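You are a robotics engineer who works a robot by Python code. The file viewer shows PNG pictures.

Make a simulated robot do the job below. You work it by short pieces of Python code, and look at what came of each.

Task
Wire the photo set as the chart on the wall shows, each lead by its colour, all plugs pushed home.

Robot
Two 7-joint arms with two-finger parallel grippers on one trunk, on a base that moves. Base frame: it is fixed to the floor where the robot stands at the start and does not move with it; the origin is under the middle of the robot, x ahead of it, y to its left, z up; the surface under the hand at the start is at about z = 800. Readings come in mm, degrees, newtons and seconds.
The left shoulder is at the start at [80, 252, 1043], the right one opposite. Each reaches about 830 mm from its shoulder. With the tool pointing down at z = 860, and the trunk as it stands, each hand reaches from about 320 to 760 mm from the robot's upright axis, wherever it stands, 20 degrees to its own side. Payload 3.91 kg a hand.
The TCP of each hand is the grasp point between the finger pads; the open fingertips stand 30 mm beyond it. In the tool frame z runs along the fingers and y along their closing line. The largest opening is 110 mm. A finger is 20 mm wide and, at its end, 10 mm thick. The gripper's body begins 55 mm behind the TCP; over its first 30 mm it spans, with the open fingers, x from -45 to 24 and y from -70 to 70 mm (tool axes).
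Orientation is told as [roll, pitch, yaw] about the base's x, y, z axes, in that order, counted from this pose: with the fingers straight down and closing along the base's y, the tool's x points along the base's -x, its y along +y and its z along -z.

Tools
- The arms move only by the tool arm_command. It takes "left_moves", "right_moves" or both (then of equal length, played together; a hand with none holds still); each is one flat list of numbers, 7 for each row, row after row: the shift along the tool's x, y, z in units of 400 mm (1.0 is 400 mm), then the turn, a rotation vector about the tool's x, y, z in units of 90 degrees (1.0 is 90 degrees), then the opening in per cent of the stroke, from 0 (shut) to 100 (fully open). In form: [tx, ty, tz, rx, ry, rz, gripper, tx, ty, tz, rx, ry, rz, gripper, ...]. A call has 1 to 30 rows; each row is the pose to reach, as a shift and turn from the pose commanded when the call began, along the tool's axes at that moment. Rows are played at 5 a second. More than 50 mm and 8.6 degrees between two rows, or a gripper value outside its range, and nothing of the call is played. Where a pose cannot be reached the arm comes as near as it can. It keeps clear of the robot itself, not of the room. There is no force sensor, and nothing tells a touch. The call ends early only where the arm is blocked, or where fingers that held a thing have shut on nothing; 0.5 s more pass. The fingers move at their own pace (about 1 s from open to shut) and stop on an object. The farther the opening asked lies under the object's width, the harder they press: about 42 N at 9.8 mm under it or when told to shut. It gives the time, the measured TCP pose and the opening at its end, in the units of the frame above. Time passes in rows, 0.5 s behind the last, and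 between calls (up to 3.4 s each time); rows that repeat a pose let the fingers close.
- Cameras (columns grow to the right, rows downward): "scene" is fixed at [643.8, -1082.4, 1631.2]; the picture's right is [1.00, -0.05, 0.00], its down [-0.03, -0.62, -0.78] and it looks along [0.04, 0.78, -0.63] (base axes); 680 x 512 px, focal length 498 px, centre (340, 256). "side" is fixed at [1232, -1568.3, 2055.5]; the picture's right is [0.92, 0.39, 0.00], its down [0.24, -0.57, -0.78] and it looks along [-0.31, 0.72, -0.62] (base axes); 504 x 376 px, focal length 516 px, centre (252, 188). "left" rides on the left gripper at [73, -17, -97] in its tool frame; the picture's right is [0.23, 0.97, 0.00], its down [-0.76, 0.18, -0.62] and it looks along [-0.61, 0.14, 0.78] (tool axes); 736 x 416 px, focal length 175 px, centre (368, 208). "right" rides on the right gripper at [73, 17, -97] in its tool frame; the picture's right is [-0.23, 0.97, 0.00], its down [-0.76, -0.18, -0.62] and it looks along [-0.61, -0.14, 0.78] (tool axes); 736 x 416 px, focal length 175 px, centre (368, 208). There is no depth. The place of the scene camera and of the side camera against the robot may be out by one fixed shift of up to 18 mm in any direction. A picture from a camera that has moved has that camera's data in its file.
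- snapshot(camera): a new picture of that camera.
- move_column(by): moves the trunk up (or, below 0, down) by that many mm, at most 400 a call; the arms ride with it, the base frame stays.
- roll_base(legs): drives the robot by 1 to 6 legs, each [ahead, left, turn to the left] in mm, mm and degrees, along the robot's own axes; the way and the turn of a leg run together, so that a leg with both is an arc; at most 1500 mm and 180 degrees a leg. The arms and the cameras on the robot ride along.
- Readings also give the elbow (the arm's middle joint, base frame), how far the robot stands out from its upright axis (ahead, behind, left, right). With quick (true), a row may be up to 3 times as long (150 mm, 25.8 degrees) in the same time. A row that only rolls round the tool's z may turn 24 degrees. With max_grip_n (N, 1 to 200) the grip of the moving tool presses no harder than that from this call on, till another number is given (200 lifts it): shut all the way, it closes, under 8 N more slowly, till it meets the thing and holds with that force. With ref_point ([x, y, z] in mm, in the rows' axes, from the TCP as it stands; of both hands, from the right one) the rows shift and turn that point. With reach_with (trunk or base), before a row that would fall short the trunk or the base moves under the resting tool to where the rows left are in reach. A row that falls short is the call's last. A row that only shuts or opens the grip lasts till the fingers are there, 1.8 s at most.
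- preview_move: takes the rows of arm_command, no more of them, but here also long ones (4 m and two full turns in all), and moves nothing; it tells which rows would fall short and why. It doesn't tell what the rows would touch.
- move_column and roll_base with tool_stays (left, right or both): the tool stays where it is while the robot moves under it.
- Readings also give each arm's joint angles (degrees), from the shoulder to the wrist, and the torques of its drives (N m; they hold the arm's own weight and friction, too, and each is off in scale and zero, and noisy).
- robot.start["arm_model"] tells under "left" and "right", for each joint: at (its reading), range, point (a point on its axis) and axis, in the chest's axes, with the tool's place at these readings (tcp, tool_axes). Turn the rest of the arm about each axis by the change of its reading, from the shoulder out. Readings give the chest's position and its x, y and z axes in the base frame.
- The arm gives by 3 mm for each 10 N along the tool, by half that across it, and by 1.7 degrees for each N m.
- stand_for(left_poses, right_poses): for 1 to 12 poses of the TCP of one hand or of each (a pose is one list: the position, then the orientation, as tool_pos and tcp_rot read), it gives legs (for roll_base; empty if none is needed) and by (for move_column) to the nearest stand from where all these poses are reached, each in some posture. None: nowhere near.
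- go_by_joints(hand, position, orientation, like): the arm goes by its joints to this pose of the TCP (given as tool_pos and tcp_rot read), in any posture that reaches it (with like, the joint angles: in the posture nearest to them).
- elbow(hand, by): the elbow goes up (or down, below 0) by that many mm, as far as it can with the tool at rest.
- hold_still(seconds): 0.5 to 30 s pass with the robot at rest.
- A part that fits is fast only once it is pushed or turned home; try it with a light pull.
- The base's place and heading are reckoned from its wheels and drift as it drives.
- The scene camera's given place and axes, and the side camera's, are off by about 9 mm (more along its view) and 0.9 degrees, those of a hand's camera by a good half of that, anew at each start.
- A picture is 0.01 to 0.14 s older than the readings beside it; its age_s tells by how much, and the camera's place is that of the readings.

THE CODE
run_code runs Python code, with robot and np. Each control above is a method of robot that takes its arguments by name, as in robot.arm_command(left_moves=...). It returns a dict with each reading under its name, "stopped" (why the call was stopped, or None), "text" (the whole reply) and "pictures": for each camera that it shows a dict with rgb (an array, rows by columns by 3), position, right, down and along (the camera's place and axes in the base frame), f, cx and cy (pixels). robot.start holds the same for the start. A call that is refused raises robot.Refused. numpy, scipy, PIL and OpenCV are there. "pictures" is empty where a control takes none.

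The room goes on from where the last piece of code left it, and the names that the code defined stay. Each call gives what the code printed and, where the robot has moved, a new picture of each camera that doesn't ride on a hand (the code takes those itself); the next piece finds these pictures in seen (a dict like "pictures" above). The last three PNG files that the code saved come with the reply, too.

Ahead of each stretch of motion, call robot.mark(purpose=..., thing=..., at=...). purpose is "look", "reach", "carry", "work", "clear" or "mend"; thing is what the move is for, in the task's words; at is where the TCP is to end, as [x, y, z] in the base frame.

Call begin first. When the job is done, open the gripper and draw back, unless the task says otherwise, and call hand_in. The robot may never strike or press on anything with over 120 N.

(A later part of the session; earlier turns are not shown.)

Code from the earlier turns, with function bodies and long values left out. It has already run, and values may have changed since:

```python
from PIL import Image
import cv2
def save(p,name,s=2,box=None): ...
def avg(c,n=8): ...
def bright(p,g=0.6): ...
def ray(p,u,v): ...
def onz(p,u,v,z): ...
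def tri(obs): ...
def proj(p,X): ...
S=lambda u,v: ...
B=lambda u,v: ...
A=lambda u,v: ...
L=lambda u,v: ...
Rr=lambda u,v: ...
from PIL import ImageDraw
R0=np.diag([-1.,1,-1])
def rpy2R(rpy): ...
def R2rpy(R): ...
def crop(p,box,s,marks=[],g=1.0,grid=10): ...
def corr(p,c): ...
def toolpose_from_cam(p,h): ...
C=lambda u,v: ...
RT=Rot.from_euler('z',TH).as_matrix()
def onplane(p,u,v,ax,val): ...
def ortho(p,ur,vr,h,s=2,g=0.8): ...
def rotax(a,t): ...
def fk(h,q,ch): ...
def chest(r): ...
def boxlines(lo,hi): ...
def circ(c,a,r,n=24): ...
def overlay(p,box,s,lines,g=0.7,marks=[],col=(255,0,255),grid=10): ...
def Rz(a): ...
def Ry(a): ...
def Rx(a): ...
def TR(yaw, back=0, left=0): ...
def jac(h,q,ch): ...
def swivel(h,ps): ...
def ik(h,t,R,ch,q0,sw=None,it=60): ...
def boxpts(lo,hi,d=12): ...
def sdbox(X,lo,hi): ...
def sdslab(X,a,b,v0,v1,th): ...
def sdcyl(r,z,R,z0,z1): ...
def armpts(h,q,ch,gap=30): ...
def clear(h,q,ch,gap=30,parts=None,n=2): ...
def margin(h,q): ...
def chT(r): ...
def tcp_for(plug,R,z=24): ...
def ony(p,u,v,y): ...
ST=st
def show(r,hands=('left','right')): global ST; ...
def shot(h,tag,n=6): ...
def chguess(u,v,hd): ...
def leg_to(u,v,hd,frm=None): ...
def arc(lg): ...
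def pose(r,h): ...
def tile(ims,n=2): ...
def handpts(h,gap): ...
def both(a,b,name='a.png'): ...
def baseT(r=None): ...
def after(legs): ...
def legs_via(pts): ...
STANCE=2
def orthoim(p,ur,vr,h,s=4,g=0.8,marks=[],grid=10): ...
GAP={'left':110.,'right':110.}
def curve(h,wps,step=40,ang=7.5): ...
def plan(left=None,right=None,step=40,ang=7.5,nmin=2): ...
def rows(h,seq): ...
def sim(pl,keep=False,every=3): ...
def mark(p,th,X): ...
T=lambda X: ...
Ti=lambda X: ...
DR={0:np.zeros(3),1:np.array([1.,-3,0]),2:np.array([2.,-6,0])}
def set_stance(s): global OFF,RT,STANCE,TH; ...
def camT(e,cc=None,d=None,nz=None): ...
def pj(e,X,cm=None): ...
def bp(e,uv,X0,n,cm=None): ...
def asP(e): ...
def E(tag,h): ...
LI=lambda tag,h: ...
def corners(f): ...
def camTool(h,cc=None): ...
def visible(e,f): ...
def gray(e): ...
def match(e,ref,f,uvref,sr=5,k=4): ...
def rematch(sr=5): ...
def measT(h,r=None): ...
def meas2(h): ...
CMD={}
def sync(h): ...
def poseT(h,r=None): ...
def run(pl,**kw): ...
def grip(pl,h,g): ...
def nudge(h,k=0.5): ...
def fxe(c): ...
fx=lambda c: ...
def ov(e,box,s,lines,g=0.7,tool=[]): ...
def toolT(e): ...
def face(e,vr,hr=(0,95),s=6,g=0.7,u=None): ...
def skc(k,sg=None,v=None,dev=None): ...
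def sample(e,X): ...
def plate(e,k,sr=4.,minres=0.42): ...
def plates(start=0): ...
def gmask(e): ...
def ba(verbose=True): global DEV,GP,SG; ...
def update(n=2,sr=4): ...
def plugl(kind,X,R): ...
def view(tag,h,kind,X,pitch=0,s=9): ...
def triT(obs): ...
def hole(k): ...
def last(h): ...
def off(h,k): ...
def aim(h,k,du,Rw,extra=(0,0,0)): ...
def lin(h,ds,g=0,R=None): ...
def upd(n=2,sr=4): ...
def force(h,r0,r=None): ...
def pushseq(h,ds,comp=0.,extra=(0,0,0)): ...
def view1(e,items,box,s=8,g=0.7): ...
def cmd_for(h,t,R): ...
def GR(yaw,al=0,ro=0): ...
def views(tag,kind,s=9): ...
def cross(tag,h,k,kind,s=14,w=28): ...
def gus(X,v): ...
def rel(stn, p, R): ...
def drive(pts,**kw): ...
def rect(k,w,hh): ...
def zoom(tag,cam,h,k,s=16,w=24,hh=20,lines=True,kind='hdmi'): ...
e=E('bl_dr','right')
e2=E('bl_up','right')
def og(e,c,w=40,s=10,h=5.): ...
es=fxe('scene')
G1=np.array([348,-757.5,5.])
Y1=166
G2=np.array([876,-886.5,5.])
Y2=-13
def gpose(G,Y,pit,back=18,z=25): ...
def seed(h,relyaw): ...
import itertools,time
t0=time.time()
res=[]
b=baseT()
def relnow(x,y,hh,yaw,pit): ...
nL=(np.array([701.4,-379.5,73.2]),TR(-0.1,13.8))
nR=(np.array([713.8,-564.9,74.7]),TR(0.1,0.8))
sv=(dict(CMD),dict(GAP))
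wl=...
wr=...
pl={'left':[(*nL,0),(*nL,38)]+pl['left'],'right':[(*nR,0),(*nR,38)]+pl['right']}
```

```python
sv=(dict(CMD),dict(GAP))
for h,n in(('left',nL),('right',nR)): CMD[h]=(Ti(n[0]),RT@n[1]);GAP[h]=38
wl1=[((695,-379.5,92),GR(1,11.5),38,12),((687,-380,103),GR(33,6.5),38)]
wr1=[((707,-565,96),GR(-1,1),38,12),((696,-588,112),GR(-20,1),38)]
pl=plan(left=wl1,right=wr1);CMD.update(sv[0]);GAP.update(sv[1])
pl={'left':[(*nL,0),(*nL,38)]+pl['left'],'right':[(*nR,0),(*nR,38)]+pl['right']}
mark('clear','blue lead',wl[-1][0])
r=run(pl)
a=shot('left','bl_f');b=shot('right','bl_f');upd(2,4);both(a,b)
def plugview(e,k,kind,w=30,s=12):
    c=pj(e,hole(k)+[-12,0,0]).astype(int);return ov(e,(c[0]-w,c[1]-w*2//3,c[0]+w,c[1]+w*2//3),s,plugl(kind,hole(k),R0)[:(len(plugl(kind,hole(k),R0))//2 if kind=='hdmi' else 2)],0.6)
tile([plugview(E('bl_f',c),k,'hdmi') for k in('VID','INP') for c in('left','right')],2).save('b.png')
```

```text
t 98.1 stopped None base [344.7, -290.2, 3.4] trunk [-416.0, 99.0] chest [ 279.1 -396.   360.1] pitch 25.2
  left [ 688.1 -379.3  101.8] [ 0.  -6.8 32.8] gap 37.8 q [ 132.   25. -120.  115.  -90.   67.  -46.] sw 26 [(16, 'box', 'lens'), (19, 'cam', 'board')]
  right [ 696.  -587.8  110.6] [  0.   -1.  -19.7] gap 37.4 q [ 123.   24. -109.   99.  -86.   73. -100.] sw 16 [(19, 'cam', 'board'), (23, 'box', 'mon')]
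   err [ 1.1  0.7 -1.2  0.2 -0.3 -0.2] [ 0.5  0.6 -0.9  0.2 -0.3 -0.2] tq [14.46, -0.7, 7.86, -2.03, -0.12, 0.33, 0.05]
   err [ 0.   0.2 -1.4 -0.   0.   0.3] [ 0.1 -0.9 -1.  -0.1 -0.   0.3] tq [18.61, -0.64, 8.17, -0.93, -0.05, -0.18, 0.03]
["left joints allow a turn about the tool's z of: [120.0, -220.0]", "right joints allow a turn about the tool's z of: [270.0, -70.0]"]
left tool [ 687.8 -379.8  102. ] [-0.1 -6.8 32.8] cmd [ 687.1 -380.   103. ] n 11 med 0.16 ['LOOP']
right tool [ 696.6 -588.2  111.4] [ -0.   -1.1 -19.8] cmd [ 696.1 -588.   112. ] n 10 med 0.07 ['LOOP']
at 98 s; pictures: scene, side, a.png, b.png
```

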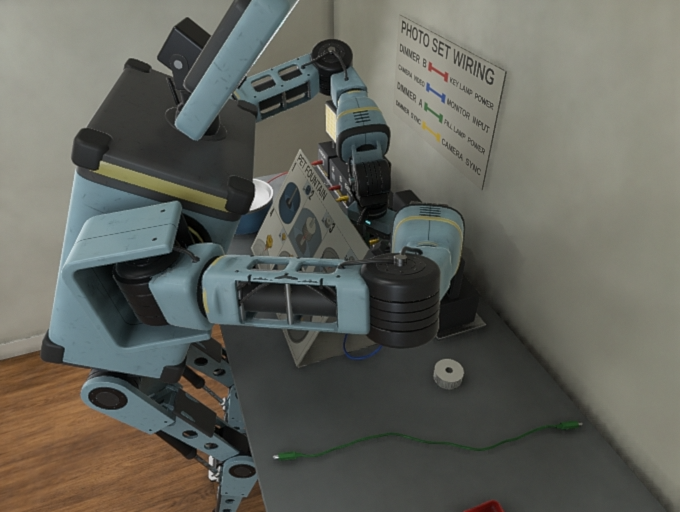

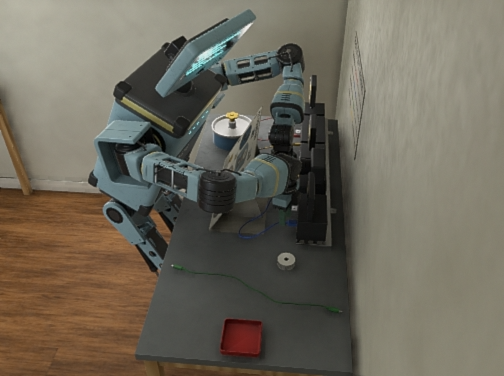

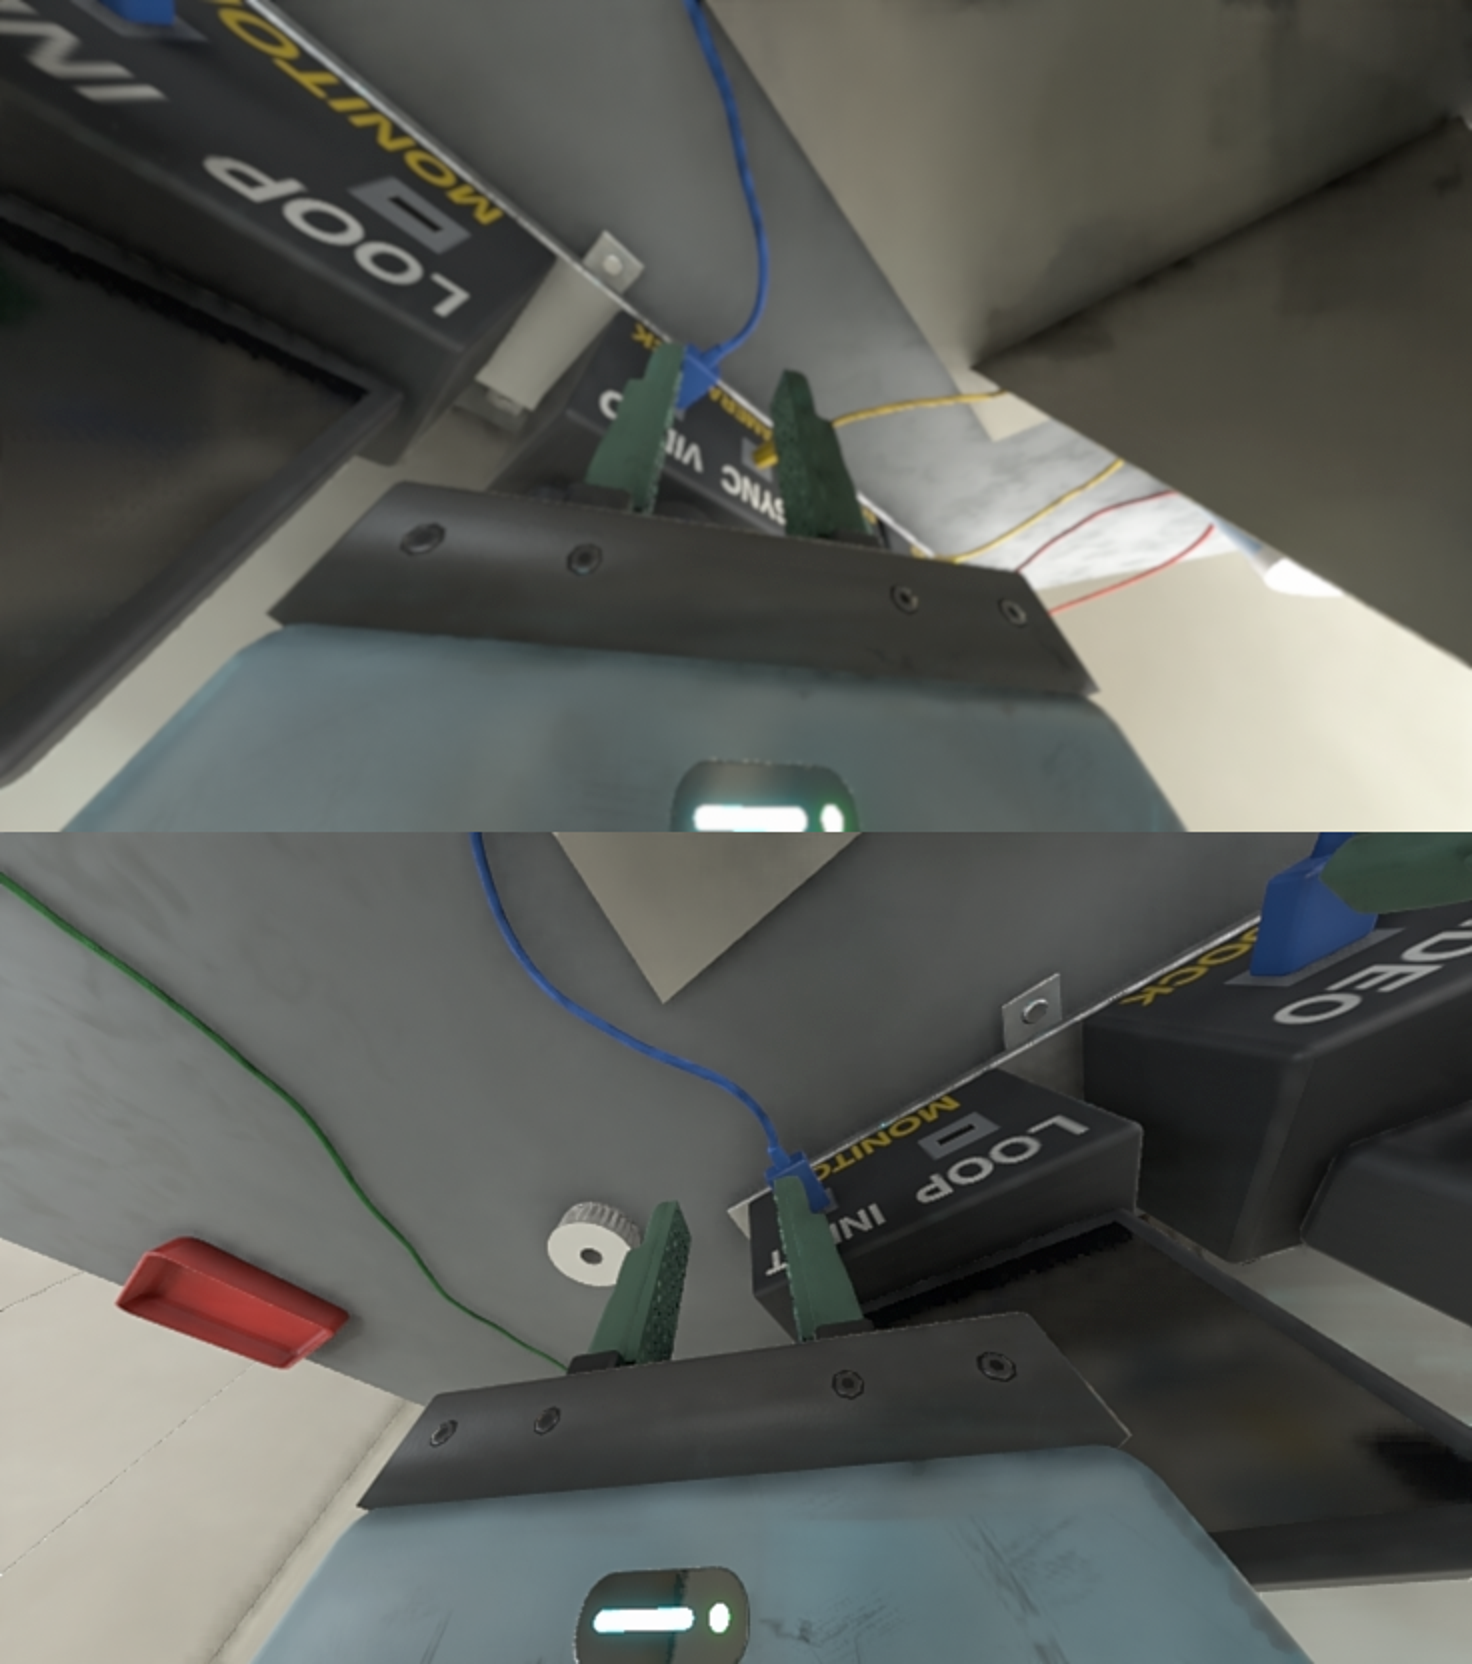

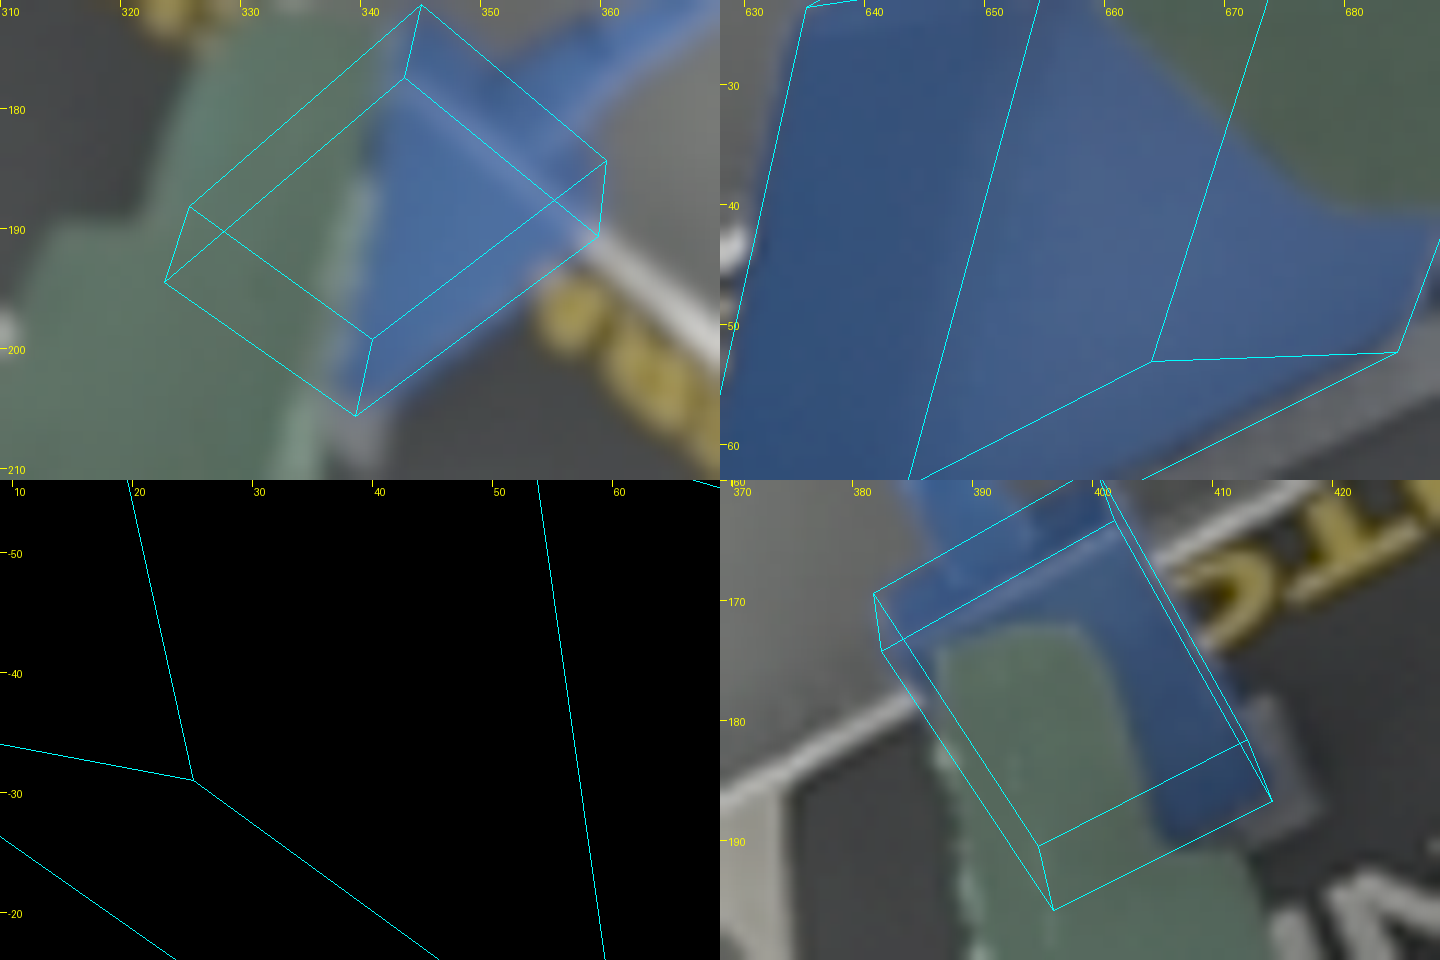

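```python
e=E('bl_up','right');eZ=np.array([0,0,1.])
print('foot (base 0,-414)',bp(e,[[268,22],[292,17],[297,43],[272,49]],[0,0,-790],eZ))
print('knee',bp(e,[[188,28],[192,57]],[0,0,-350],eZ))
es=fxe('side')
ls=[np.array([[345,-1040,-30],[345,-1040,-800]]),np.array([[306,-600,-1],[306,-1082,-1],[900,-1082,-1]])]
ov(es,(60,130,300,376),5,ls).save('a.png')
print(robot.start['text'][:1800])
tl,Rl=gpose(G1,Y1,14);tr,Rr_=gpose(G2,Y2,12)
def bpose(t,R): return [float(x) for x in np.r_[Ti(t),R2rpy(RT@R)]]
print(bpose(*poseT('left')),ST['left_tool_pos'],ST['left_tcp_rot'])
print(robot.stand_for(left_poses=[bpose(tl,Rl)],right_poses=[bpose(tr,Rr_)])['text'])
```

```text
foot (base 0,-414) [[ -12.7 -487.4 -790. ]
 [ 106.3 -494.5 -790. ]
 [  86.2 -581.2 -790. ]
 [ -49.8 -576.9 -790. ]]
knee [[-103.7 -481.3 -350. ]
 [-152.8 -540.4 -350. ]]
time: 0.0
left_tool_pos: [452.0, 212.4, 1026.7]
left_tcp_rot: [0.0, 0.0, 0.2]
left_finger_gap: 110.1
left_joint angles: [128.4, 43.9, -64.7, 111.1, 104.9, -115.2, 71.5]
left_joint torques: [13.08, -0.82, 7.75, -2.06, -0.11, 0.16, 0.04]
left_elbow: [334.4, 464.6, 1077.9]
right_tool_pos: [559.4, -238.4, 1017.3]
right_tcp_rot: [0.0, 0.0, 0.1]
right_finger_gap: 110.0
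right_joint angles: [127.7, 37.5, -67.6, 86.5, -87.9, 115.2, -129.8]
right_joint torques: [18.73, -1.36, 7.2, -0.14, 0.08, 0.01, 0.05]
right_elbow: [360.2, -432.4, 1074.3]
trunk travel left (down, up): [-305.0, 210.0]
robot x, y, heading: [-1.8, 0.3, -0.2]
stands out: [612.0, 315.0, 538.0, 511.0]
chest position: [61.8, 0.3, 1054.2]
chest axes: [[0.8352, 0.0, -0.5499], [0.0, 1.0, 0.0], [0.5499, 0.0, 0.8352]]
[769.5462678097072, -151.28107439484, 904.4201093770047, 3.1805546814635168e-15, -6.500000000000003, 50.49060430800082] [770.4, -150.3, 903.2] [0.0, -6.8, 50.3]
legs: [[75.0, -300.0, 0.0], [0.0, 0.0, 30.0]]
by: 0.0
at 98 s; pictures: scene, side, a.png
```

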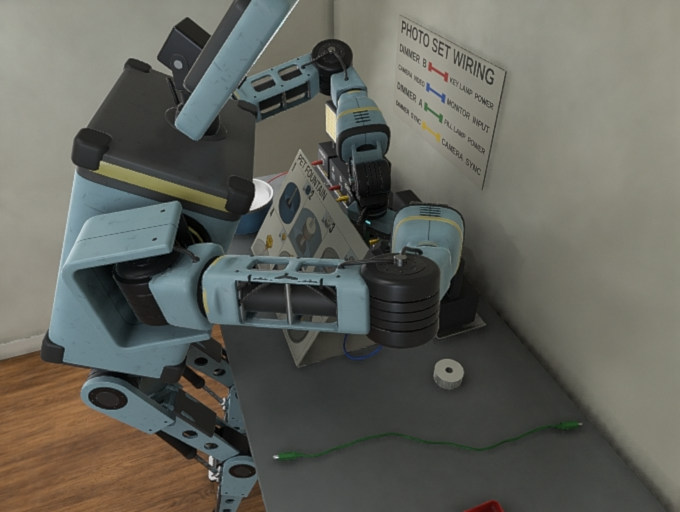

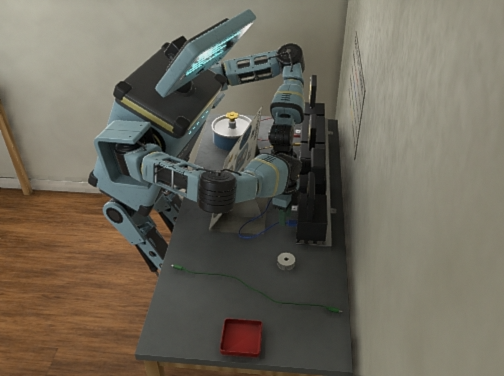

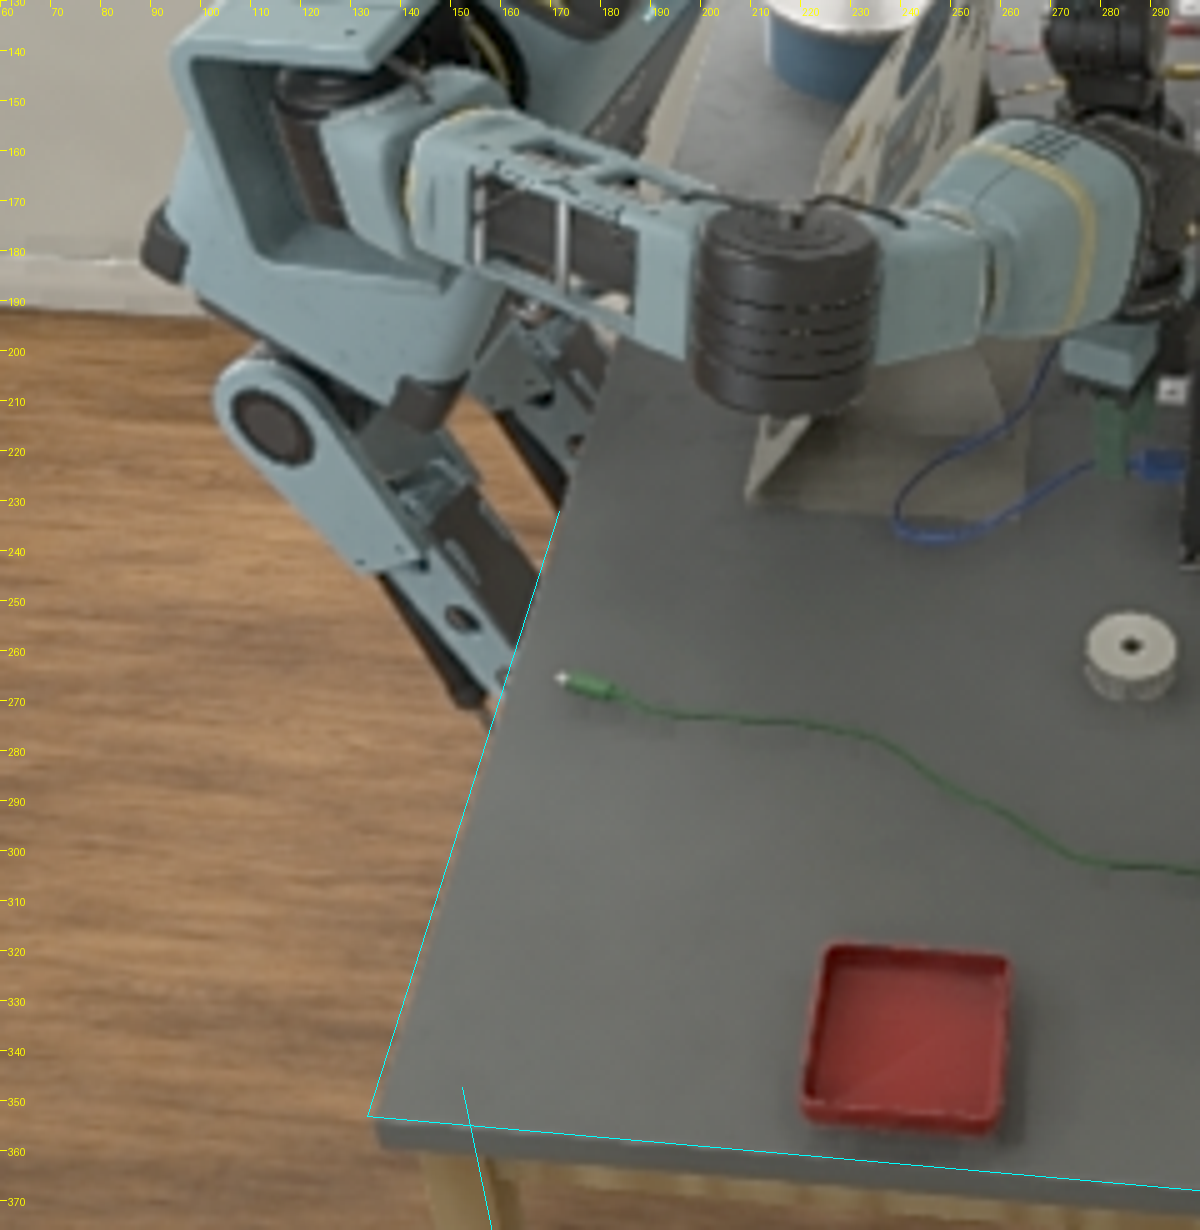

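```python
def footgap(s):
    P=np.array([[x,y,0] for x in np.linspace(-100,115,12) for y in np.linspace(-172,172,15)])@Rz(s[2]).T+[s[0],s[1],0]
    return np.linalg.norm(np.maximum(np.abs(P[:,:2]-[350,-1040])-21,0),axis=1).min()
for s in [(85,-940,30),(90,-900,26),(100,-870,24),(120,-840,22),(140,-820,20),(80,-900,30),(100,-850,28)]:
    ch=chguess(*s)
    ql,el=ik('left',tl,Rl,ch,seed('left',Y1-s[2]),22);qr,er=ik('right',tr,Rr_,ch,seed('right',Y2-s[2]),17)
    pl={'left':[(*relnow(390,30,330,125,14),38),(*rel(s,tl+[0,0,100],Rl),38),(*rel(s,tl,Rl),38)],'right':[(*relnow(540,-300,200,-43,12),38),(*rel(s,tr+[0,0,80],Rr_),38),(*rel(s,tr,Rr_),38)]}
    print(s,int(footgap(s)),ql.round(0),qr.round(0),(Rz(-s[2])@(tl-[s[0],s[1],0]))[:2].round(0),robot.preview_move(**{h+'_moves':rows(h,x) for h,x in pl.items()})['text'])
```

```text
Traceback (most recent call last):
  File "code94", line 7, in <module>
    pl={'left':[(*relnow(390,30,330,125,14),38),(*rel(s,tl+[0,0,100],Rl),38),(*rel(s,tl,Rl),38)],'right':[(*relnow(540,-300,200,-43,12),38),(*rel(s,tr+[0,0,80],Rr_),38),(*rel(s,tr,Rr_),38)]}
                  ~~~~~~^^^^^^^^^^^^^^^^^^^
  File "code91", line 4, in relnow
    def relnow(x,y,hh,yaw,pit): return (Rz(b[2])@[x,y,0]+[b[0],b[1],hh],GR(yaw+b[2],pit))
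                                           ~^^^
KeyError: 2
at 98 s; pictures: none, as the robot has not moved
```

```python
def relnow(x,y,hh,yaw,pit):
    bb=baseT();return (Rz(bb[2])@[x,y,0]+[bb[0],bb[1],hh],GR(yaw+bb[2],pit))
for s in [(85,-940,30),(90,-900,26),(100,-870,24),(120,-840,22),(140,-820,20),(80,-900,30),(100,-850,28)]:
    ch=chguess(*s)
    ql,el=ik('left',tl,Rl,ch,seed('left',Y1-s[2]),22);qr,er=ik('right',tr,Rr_,ch,seed('right',Y2-s[2]),17)
    pl={'left':[(*relnow(390,30,330,125,14),38),(*rel(s,tl+[0,0,100],Rl),38),(*rel(s,tl,Rl),38)],'right':[(*relnow(540,-300,200,-43,12),38),(*rel(s,tr+[0,0,80],Rr_),38),(*rel(s,tr,Rr_),38)]}
    print(s,int(footgap(s)),ql.round(0),qr.round(0),(Rz(-s[2])@(tl-[s[0],s[1],0]))[:2].round(0),robot.preview_move(**{h+'_moves':rows(h,x) for h,x in pl.items()})['text'])
```

```text
(85, -940, 30) 58 [ 119.    4. -119.  106.  -81.   70.   53.] [ 108.   24. -107.   40.  -90.   66. -117.] [336.  10.] every row is in reach
(90, -900, 26) 62 [ 119.    2. -119.  108.  -81.   68.   61.] [ 108.   23. -108.   42.  -90.   66. -119.] [313.  -0.] every row is in reach
(100, -870, 24) 66 [ 119.   -1. -119.  109.  -81.   67.   66.] [ 109.   26. -108.   49.  -92.   65. -117.] [291. -13.] every row is in reach
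(120, -840, 22) 73 [ 120.   -4. -119.  112.  -82.   65.   74.] [ 110.   31. -109.   59.  -94.   65. -113.] [262. -23.] every row is in reach
(140, -820, 20) 79 [ 120.   -6. -119.  115.  -83.   63.   80.] [ 111.   33. -109.   65.  -96.   64. -110.] [237. -26.] every row is in reach
(80, -900, 30) 69 [ 119.   -3. -118.  102.  -80.   69.   55.] [ 109.   30. -107.   47.  -91.   65. -117.] [321. -27.] every row is in reach
(100, -850, 28) 85 [ 119.   -8. -118.  104.  -79.   67.   64.] [ 110.   38. -108.   60.  -94.   64. -113.] [280. -51.] every row is in reach
at 98 s; pictures: scene, side
```

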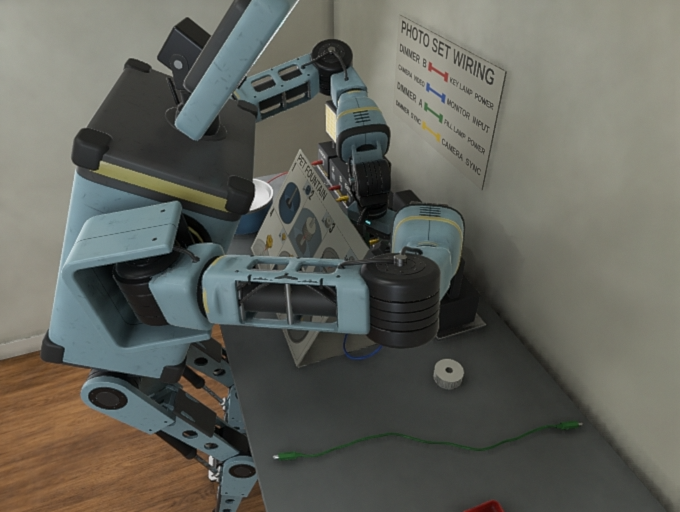

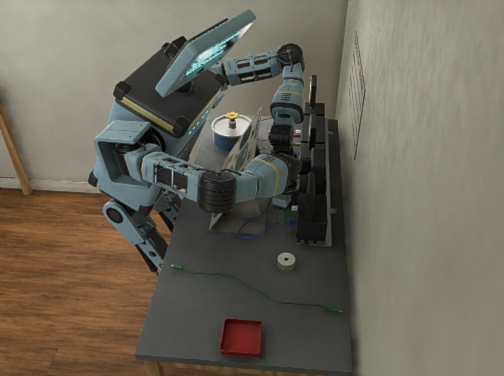

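```python
wl=[((683,-379,135),GR(58,7),38),((680,-375,205),GR(76,9),38),((668,-385,300),GR(96,12),38),(*relnow(385,20,332,130,14),38)]
wr=[((695,-650,140),GR(-36,3),38),((698,-730,175),GR(-45,7),38),(*relnow(560,-300,190,-37,12),38)]
pl=plan(left=wl,right=wr);sim(pl,True,1)
mark('clear','blue lead',wl[-1][0])
r=run(pl)
```

```text
left 0 [ 686.5 -380.   103.9] [ 132.   25. -120.  115.  -89.   68.  -43.] m 26 sw 26 [(16, 'box', 'lens'), (22, 'cam', 'board')]
left 1 [ 685.4 -379.8  110. ] [ 133.   24. -120.  115.  -88.   69.  -37.] m 27 sw 26 [(21, 'box', 'lens'), (22, 'fing', 'dev')]
left 2 [ 684.3 -379.5  120.6] [ 134.   25. -119.  114.  -86.   70.  -31.] m 27 sw 26 [(22, 'fing', 'dev'), (23, 'fing', 'lens')]
left 3 [ 683.1 -379.   133.6] [ 135.   25. -118.  114.  -83.   72.  -25.] m 28 sw 26 [(20, 'fing', 'lens'), (27, 'fing', 'dev')]
left 4 [ 682.1 -377.7  153.6] [ 137.   25. -117.  114.  -80.   74.  -19.] m 29 sw 26 [(21, 'fing', 'lens'), (34, 'rail', 'board')]
left 5 [ 681.1 -375.7  183.2] [ 140.   25. -115.  114.  -76.   77.  -14.] m 29 sw 26 [(24, 'fing', 'lens'), (28, 'rail', 'board')]
left 6 [ 679.4 -375.1  214.2] [ 143.   25. -113.  113.  -71.   81.   -9.] m 26 sw 26 [(29, 'rail', 'board'), (40, 'fing', 'lens')]
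left 7 [ 676.4 -377.2  251. ] [ 146.   25. -111.  110.  -66.   85.   -4.] m 23 sw 26 [(49, 'rail', 'board'), (54, 'fing', 'board')]
left 8 [ 671.8 -381.5  285.7] [ 149.   24. -108.  107.  -61.   90.    1.] m 21 sw 26 [(54, 'fing', 'board'), (78, 'rail', 'board')]
left 9 [ 664.7 -388.7  306.3] [ 150.   22. -106.  105.  -58.   93.    8.] m 20 sw 26 [(50, 'fing', 'board'), (96, 'rail', 'board')]
left 10 [ 650.4 -409.4  321.1] [ 150.   19. -104.  102.  -55.   95.   16.] m 19 sw 26 [(45, 'fing', 'board'), (108, 'rail', 'board')]
left 11 [ 630.  -441.1  330.5] [ 149.   14. -101.   98.  -52.   96.   26.] m 18 sw 26 [(41, 'fing', 'board'), (88, 'rail', 'strut')]
left 12 [ 618.4 -459.2  332. ] [ 148.   11. -100.   96.  -51.   97.   30.] m 18 sw 26 [(39, 'fing', 'board'), (75, 'fing', 'strut')]
right 0 [ 695.8 -594.9  115.2] [ 124.   25. -109.   99.  -86.   74.  -99.] m 38 sw 16 [(18, 'cam', 'board'), (20, 'fing', 'dev')]
right 1 [ 695.3 -609.4  121.8] [ 124.   27. -109.  100.  -86.   74.  -96.] m 38 sw 16 [(17, 'cam', 'board'), (19, 'fing', 'dev')]
right 2 [ 695.1 -624.9  128.8] [ 125.   29. -109.  101.  -86.   75.  -94.] m 38 sw 16 [(18, 'cam', 'board'), (20, 'fing', 'dev')]
right 3 [ 695.  -641.4  136.2] [ 126.   31. -109.  101.  -86.   75.  -91.] m 37 sw 16 [(21, 'rail', 'mon'), (23, 'cam', 'board')]
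right 4 [ 695.1 -658.8  144.1] [ 128.   33. -109.  102.  -86.   76.  -90.] m 37 sw 16 [(31, 'cam', 'board'), (36, 'rail', 'mon')]
right 5 [ 695.5 -677.8  153.5] [ 129.   36. -110.  102.  -86.   77.  -90.] m 37 sw 16 [(42, 'cam', 'board'), (52, 'rail', 'mon')]
right 6 [ 696.3 -697.9  163.1] [ 130.   38. -110.  102.  -86.   77.  -90.] m 36 sw 16 [(55, 'cam', 'board'), (68, 'rail', 'mon')]
right 7 [ 697.3 -718.4  171.4] [ 132.   40. -111.  102.  -86.   78.  -90.] m 36 sw 16 [(69, 'cam', 'board'), (84, 'rail', 'mon')]
right 8 [ 698.6 -738.7  177.2] [ 133.   42. -111.  102.  -87.   78.  -91.] m 35 sw 16 [(84, 'cam', 'board'), (100, 'rail', 'mon')]
right 9 [ 701.  -759.3  182.1] [ 134.   44. -112.  101.  -87.   79.  -91.] m 34 sw 16 [(99, 'cam', 'board'), (117, 'rail', 'mon')]
right 10 [ 704.2 -780.2  186.1] [ 134.   45. -113.   99.  -88.   79.  -92.] m 34 sw 16 [(116, 'cam', 'board'), (135, 'rail', 'mon')]
right 11 [ 708.2 -801.4  189.1] [ 135.   46. -113.   98.  -89.   79.  -94.] m 33 sw 16 [(134, 'cam', 'board'), (151, 'rail', 'wall')]
right 12 [ 710.3 -812.2  190. ] [ 135.   47. -114.   97.  -90.   79.  -94.] m 33 sw 16 [(143, 'cam', 'board'), (149, 'rail', 'wall')]
every row is in reach
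t 101.2 stopped None base [344.7, -290.2, 3.4] trunk [-416.0, 99.0] chest [ 278.9 -396.   360.3] pitch 25.1
  left [ 617.8 -461.3  329. ] [ -0.3 -14.1 115.8] gap 37.8 q [ 154.    9. -106.   96.  -46.   92.   27.] sw 34 [(35, 'fing', 'board'), (70, 'fing', 'strut')]
  right [ 713.4 -809.9  191.5] [ -0.1 -12.  -50.9] gap 37.4 q [ 133.   47. -111.   97.  -91.   80.  -94.] sw 14 [(141, 'cam', 'board'), (150, 'rail', 'wall')]
   err [-0.6 -2.1 -3.   0.2 -0.2 -0.2] [-2.2 -3.6 -1.7  0.1 -0.2 -0.3] tq [12.44, 3.02, 6.88, -4.66, -0.13, 0.27, 0.0]
   err [ 3.1  2.2  1.5 -0.1  0.1  0.2] [ 1.5  1.6  1.4 -0.   0.   0.2] tq [17.27, -1.93, 8.13, -1.06, -0.25, -0.18, 0.03]
["left joints allow a turn about the tool's z of: [210.0, -160.0]", "right joints allow a turn about the tool's z of: [260.0, -70.0]"]
at 101 s; pictures: scene, side
```

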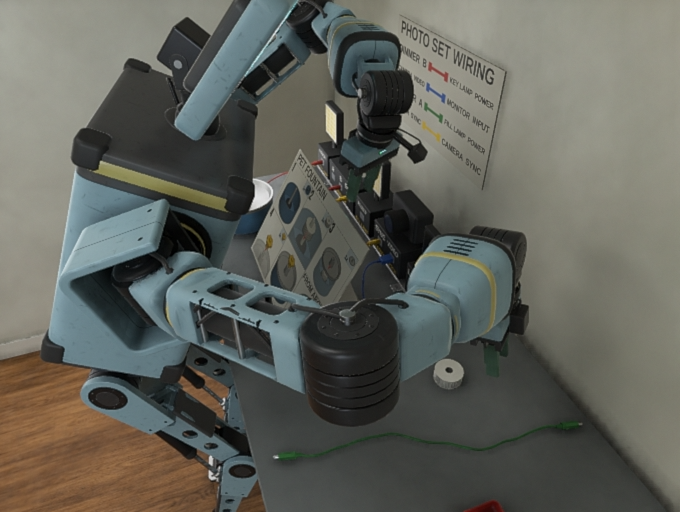

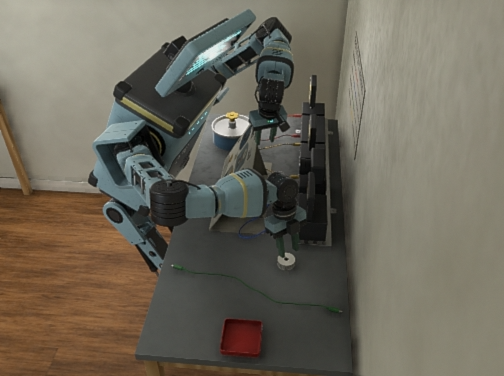

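```python
def sweep(stn,n=10):
    b0=baseT();dth=stn[2]-b0[2];ch0=chT(ST);ch_=np.array([stn[0]-b0[0],stn[1]-b0[1],0])
    for s in np.linspace(0,1,n+1)[1:]:
        a=dth*s;k=np.sin(np.radians(a)/2)/np.sin(np.radians(dth)/2) if abs(dth)>0.1 else s
        p=np.array([b0[0],b0[1],0])+Rz((a-dth)/2)@ch_*k;M=Rz(a)
        ch=(p+M@(ch0[0]-[b0[0],b0[1],0]),M@ch0[1])
        print(p[:2].round(0),round(b0[2]+a),int(footgap((p[0],p[1],b0[2]+a))),*[(fk(h,ST[h+'_joint angles'],ch)[0].round(0),clear(h,np.array(ST[h+'_joint angles']),ch,38,n=1)) for h in('left','right')])
sweep((105,-875,24))
mark('reach','green lead',tl)
r=drive([(105,-875,24)])
a=shot('left','gr_0');b=shot('right','gr_0');both(a,b)
```

```text
[ 212. -429.] -10 402 (array([ 592., -481.,  329.]), [(35, 'fing', 'board')]) (array([ 709., -822.,  191.]), [(149, 'cam', 'board')])
[ 187. -474.] -6 364 (array([ 570., -501.,  329.]), [(34, 'fing', 'board')]) (array([ 709., -834.,  191.]), [(154, 'rail', 'wall')])
[ 166. -521.] -3 325 (array([ 549., -523.,  329.]), [(36, 'fing', 'board')]) (array([ 710., -845.,  191.]), [(156, 'rail', 'wall')])
[ 147. -569.] 1 287 (array([ 529., -545.,  329.]), [(46, 'fing', 'board')]) (array([ 712., -857.,  191.]), [(157, 'rail', 'wall')])
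[ 131. -619.] 5 248 (array([ 512., -570.,  329.]), [(60, 'fing', 'board')]) (array([ 714., -868.,  191.]), [(157, 'rail', 'wall')])
[ 119. -669.] 9 209 (array([ 495., -595.,  329.]), [(75, 'fing', 'board')]) (array([ 717., -879.,  191.]), [(157, 'rail', 'wall')])
[ 111. -720.] 13 170 (array([ 481., -621.,  329.]), [(91, 'fing', 'board')]) (array([ 721., -890.,  191.]), [(155, 'box', 'wall')])
[ 105. -772.] 16 131 (array([ 468., -648.,  329.]), [(111, 'fing', 'board')]) (array([ 726., -901.,  191.]), [(151, 'box', 'wall')])
[ 103. -823.] 20 94 (array([ 457., -676.,  329.]), [(133, 'fing', 'board')]) (array([ 731., -911.,  191.]), [(146, 'box', 'wall')])
[ 105. -875.] 24 59 (array([ 448., -705.,  329.]), [(157, 'fing', 'board')]) (array([ 737., -921.,  191.]), [(140, 'box', 'wall')])
t 109.8 stopped stopped in leg 1: the robot was blocked (the scanner: something stands in the base's way); the commanded pose is now the measured one base [358.0, -757.7, 40.1] trunk [-416.0, 99.0] chest [ 149.3 -815.2  360. ] pitch 25.2
  left [ 458.9 -668.8  328.4] [ -0.2 -14.  152.3] gap 37.8 q [ 154.    9. -106.   96.  -46.   92.   27.] sw 34 [(128, 'fing', 'board'), (141, 'rail', 'board')]
  right [ 742.9 -892.4  190.5] [ -0.1 -12.1 -14.4] gap 37.4 q [ 133.   47. -111.   97.  -91.   80.  -94.] sw 14 [(134, 'box', 'wall'), (143, 'rail', 'wall')]
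[ 112.4 -834.8   22.6]
at 110 s; pictures: scene, side, a.png
```

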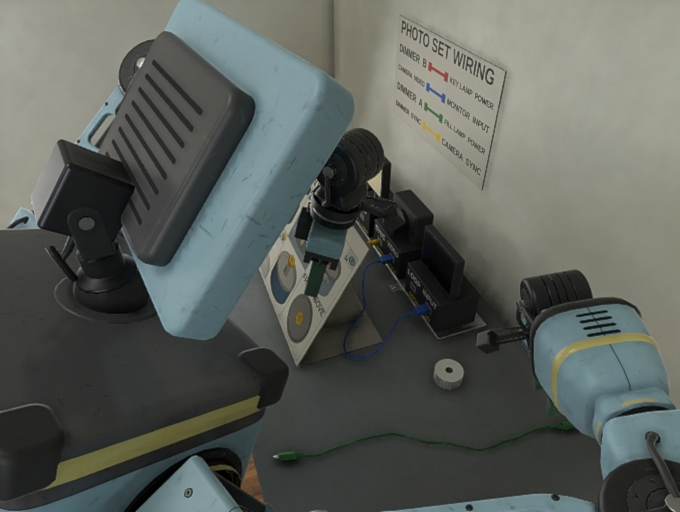

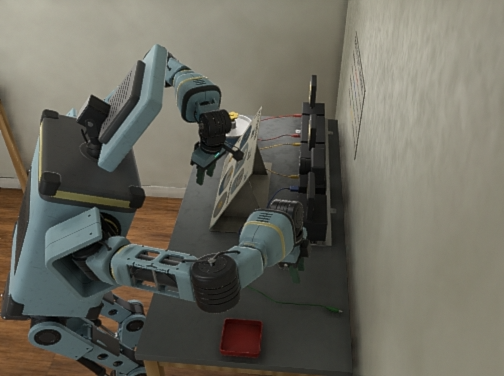

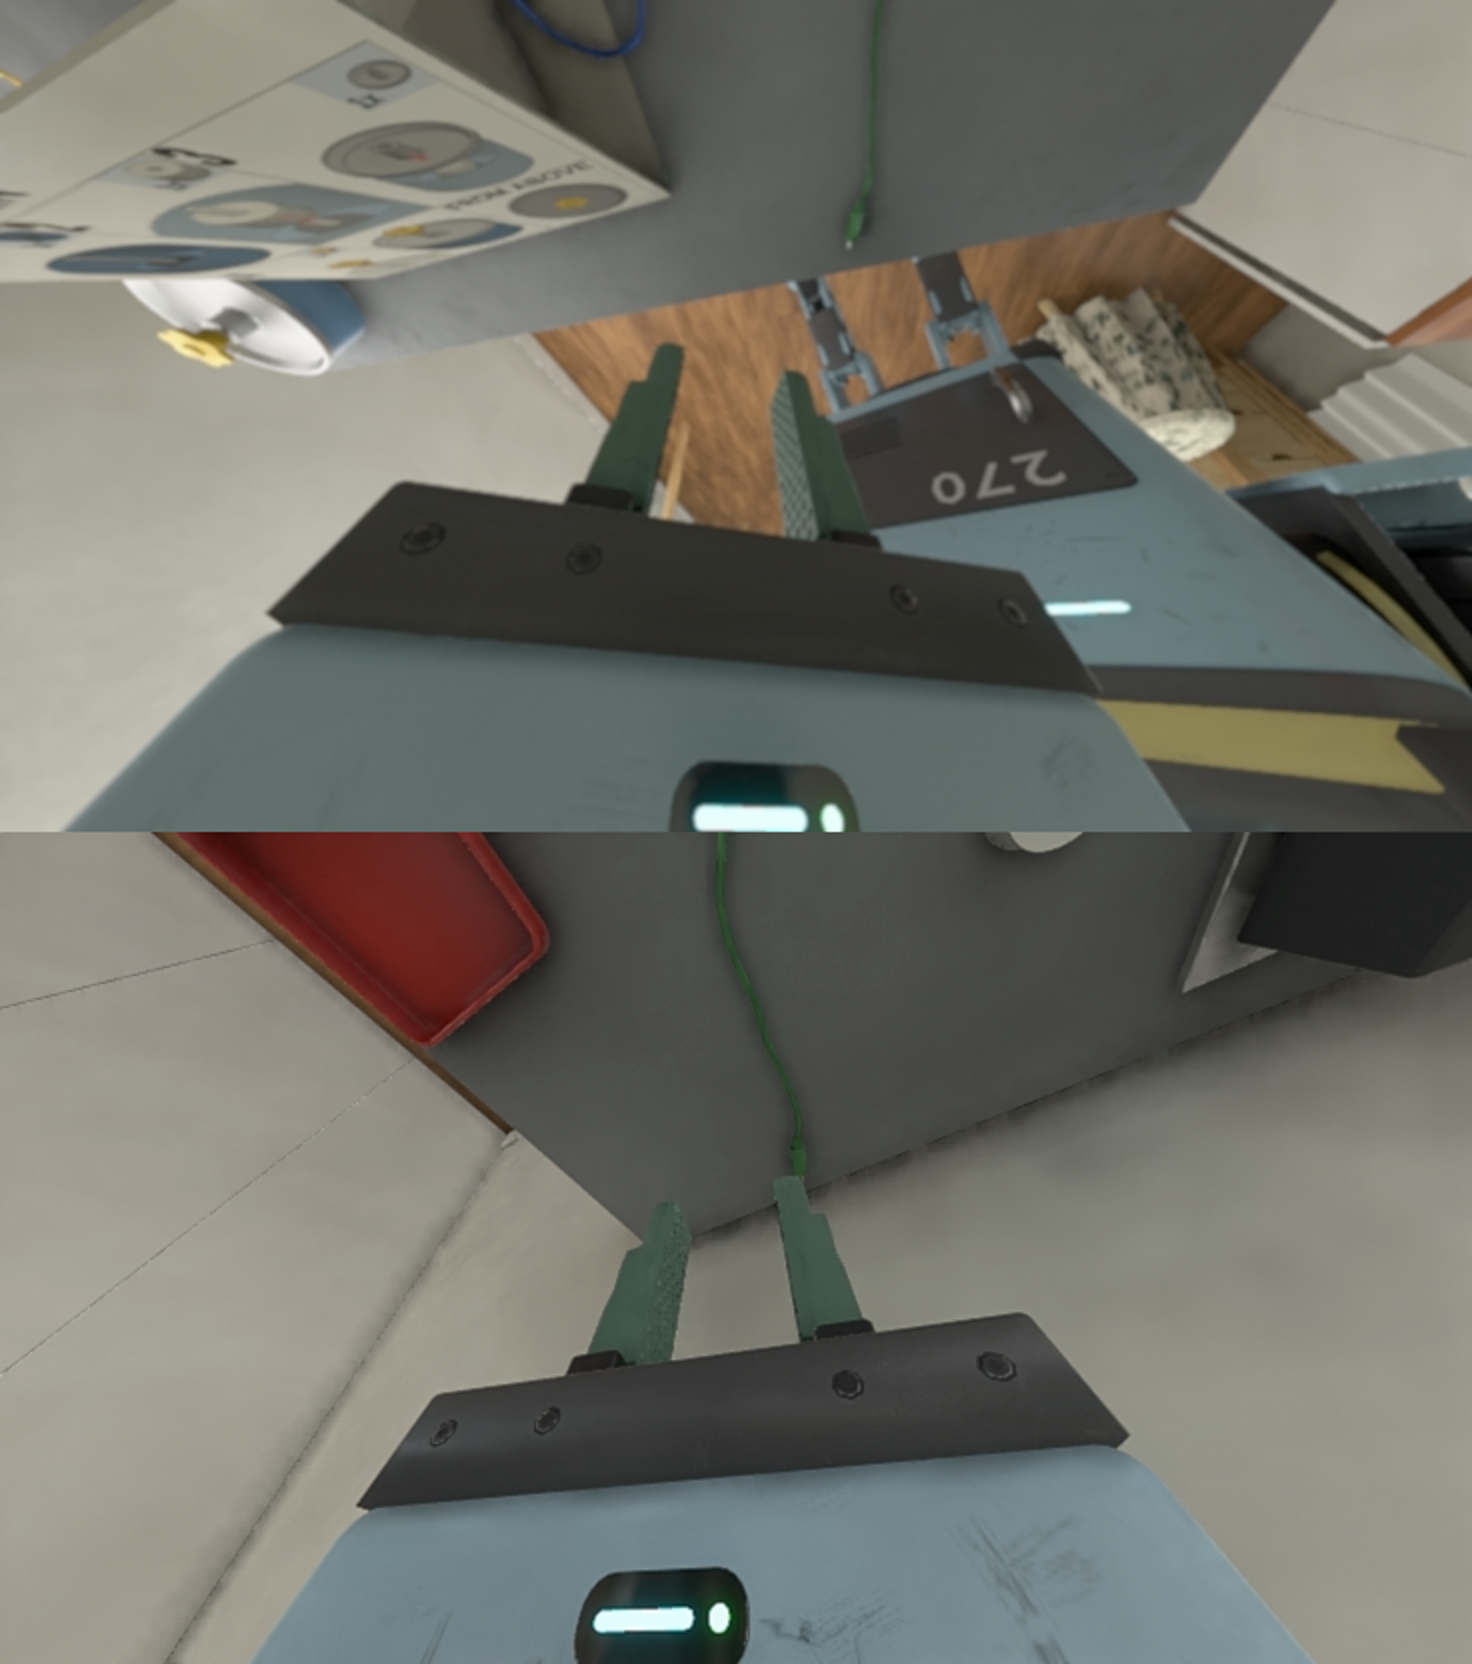

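```python
eL=E('gr_0','left');eR=E('gr_0','right')
tile([og(eL,(361,-762)),og(eR,(860,-882))],2).save('a.png')
print('table corners',bp(eL,[598,101],[0,0,-1],eZ),bp(eL,[336,97.5],[0,0,0],eZ),bp(eR,[[327,211],[450,165],[600,101]],[0,0,-1],eZ))
pl=plan(left=[((400,-740,190),GR(162,14),34),(tl+[0,0,38],Rl,32)],right=[((815,-880,125),GR(Y2,12),34),(tr+[-4,0,38],Rr_,32)])
sim(pl,True,1)
```

```text
table corners [  311.3 -1070.8    -1. ] [ 432.4 -574.2    0. ] [[  905.9 -1075.4    -1. ]
 [  911.7  -793.8    -1. ]
 [  901.3  -582.6    -1. ]]
left 0 [ 450.7 -678.7  313.9] [ 153.    8. -106.   98.  -46.   89.   30.] m 17 sw 34 [(133, 'fing', 'board'), (138, 'rail', 'board')]
left 1 [ 436.2 -697.8  284.7] [ 151.    6. -106.  102.  -48.   85.   37.] m 18 sw 34 [(139, 'rail', 'board'), (144, 'fing', 'board')]
left 2 [ 422.9 -714.7  254.3] [ 149.    4. -107.  106.  -49.   80.   43.] m 21 sw 34 [(145, 'rail', 'board'), (153, 'fing', 'board')]
left 3 [ 410.9 -728.8  222.9] [ 146.    2. -108.  108.  -52.   76.   49.] m 23 sw 34 [(150, 'rail', 'board'), (160, 'fing', 'board')]
left 4 [ 400.2 -739.9  190.5] [ 144.   -0. -110.  110.  -55.   71.   54.] m 22 sw 34 [(153, 'rail', 'board'), (165, 'fing', 'board')]
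left 5 [ 390.6 -748.7  156.9] [ 141.   -3. -112.  111.  -58.   67.   58.] m 20 sw 34 [(154, 'rail', 'board'), (164, 'fore', 'board')]
left 6 [ 382.  -756.2  122. ] [ 138.   -5. -115.  112.  -62.   63.   62.] m 17 sw 34 [(154, 'rail', 'board'), (155, 'fore', 'board')]
left 7 [ 374.6 -761.6   85.8] [ 134.   -8. -119.  112.  -66.   60.   66.] m 15 sw 34 [(144, 'fore', 'board'), (152, 'rail', 'board')]
left 8 [ 371.3 -763.3   67.3] [ 132.   -9. -121.  111.  -68.   58.   68.] m 14 sw 34 [(139, 'fore', 'board'), (150, 'rail', 'board')]
right 0 [ 750.9 -890.5  185. ] [ 132.   46. -111.   95.  -91.   80.  -96.] m 35 sw 14 [(126, 'box', 'wall'), (135, 'rail', 'wall')]
right 1 [ 767.8 -886.5  172.4] [ 129.   45. -110.   90.  -92.   78.  -98.] m 36 sw 14 [(109, 'box', 'wall'), (119, 'rail', 'wall')]
right 2 [ 783.6 -883.3  158.9] [ 127.   43. -109.   86.  -93.   77. -101.] m 37 sw 14 [(94, 'box', 'wall'), (103, 'rail', 'wall')]
right 3 [ 798.2 -881.1  144.4] [ 124.   41. -109.   81.  -93.   76. -103.] m 38 sw 14 [(79, 'box', 'wall'), (89, 'rail', 'wall')]
right 4 [ 811.6 -880.1  129.2] [ 122.   40. -108.   77.  -93.   74. -106.] m 39 sw 14 [(66, 'box', 'wall'), (76, 'rail', 'wall')]
right 5 [ 823.8 -880.   113.2] [ 120.   38. -107.   73.  -94.   73. -108.] m 39 sw 14 [(54, 'box', 'wall'), (63, 'rail', 'wall')]
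right 6 [ 834.9 -880.2   95.7] [ 117.   37. -107.   68.  -94.   71. -111.] m 40 sw 14 [(42, 'box', 'wall'), (52, 'rail', 'wall')]
right 7 [ 844.9 -880.8   77.1] [ 114.   35. -106.   64.  -94.   70. -113.] m 40 sw 14 [(32, 'box', 'wall'), (42, 'rail', 'wall')]
right 8 [ 849.4 -881.3   67.5] [ 113.   34. -106.   61.  -95.   69. -114.] m 41 sw 14 [(28, 'box', 'wall'), (38, 'rail', 'wall')]
every row is in reach
at 110 s; pictures: scene, side, a.png
```

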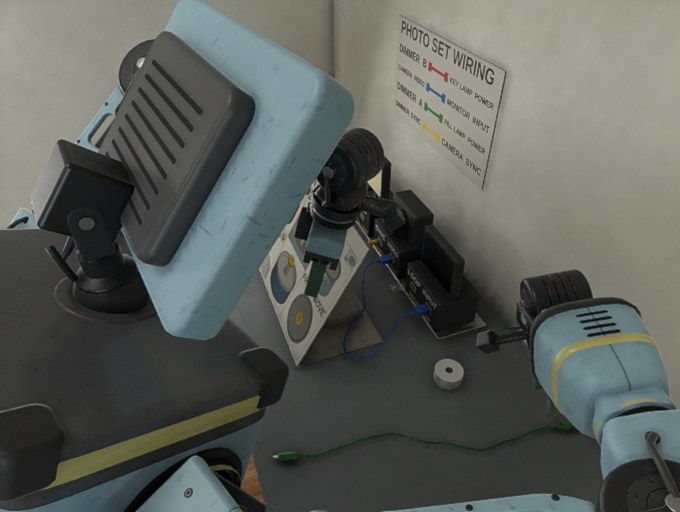

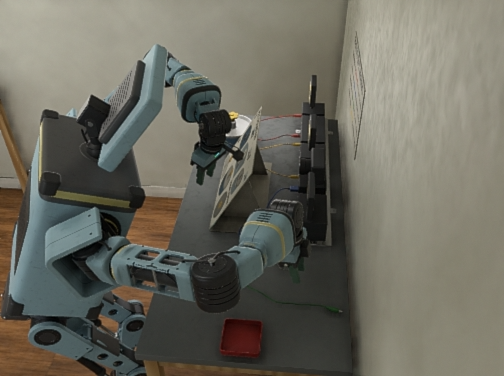

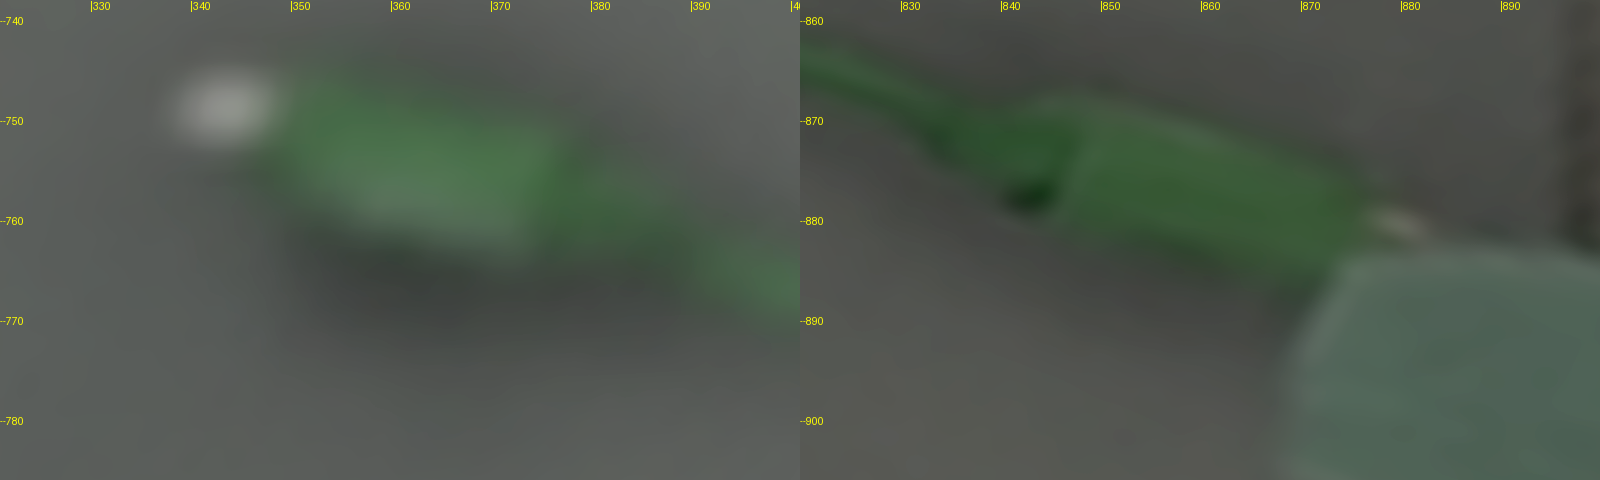

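```python
es=fxe('scene');e1=E('bl_dr','left')
tile([ov(es,(410,55,460,150),8,[]),ov(e1,(0,120,260,310),4,[])],2).save('a.png')
p0=bp(eR,[400,165],[0,0,5],eZ);DR[STANCE]=DR[STANCE]+[0,-6,0];set_stance(STANCE);print(bp(eR,[400,165],[0,0,5],eZ)-p0)
```

```text
[ 0. -6.  0.]
at 110 s; pictures: none, as the robot has not moved
```

```python
tile([ov(es,(410,55,460,150),8,[]),ov(e1,(0,120,260,310),4,[])],2).save('w.png')
```

```text
at 110 s; pictures: none, as the robot has not moved
```

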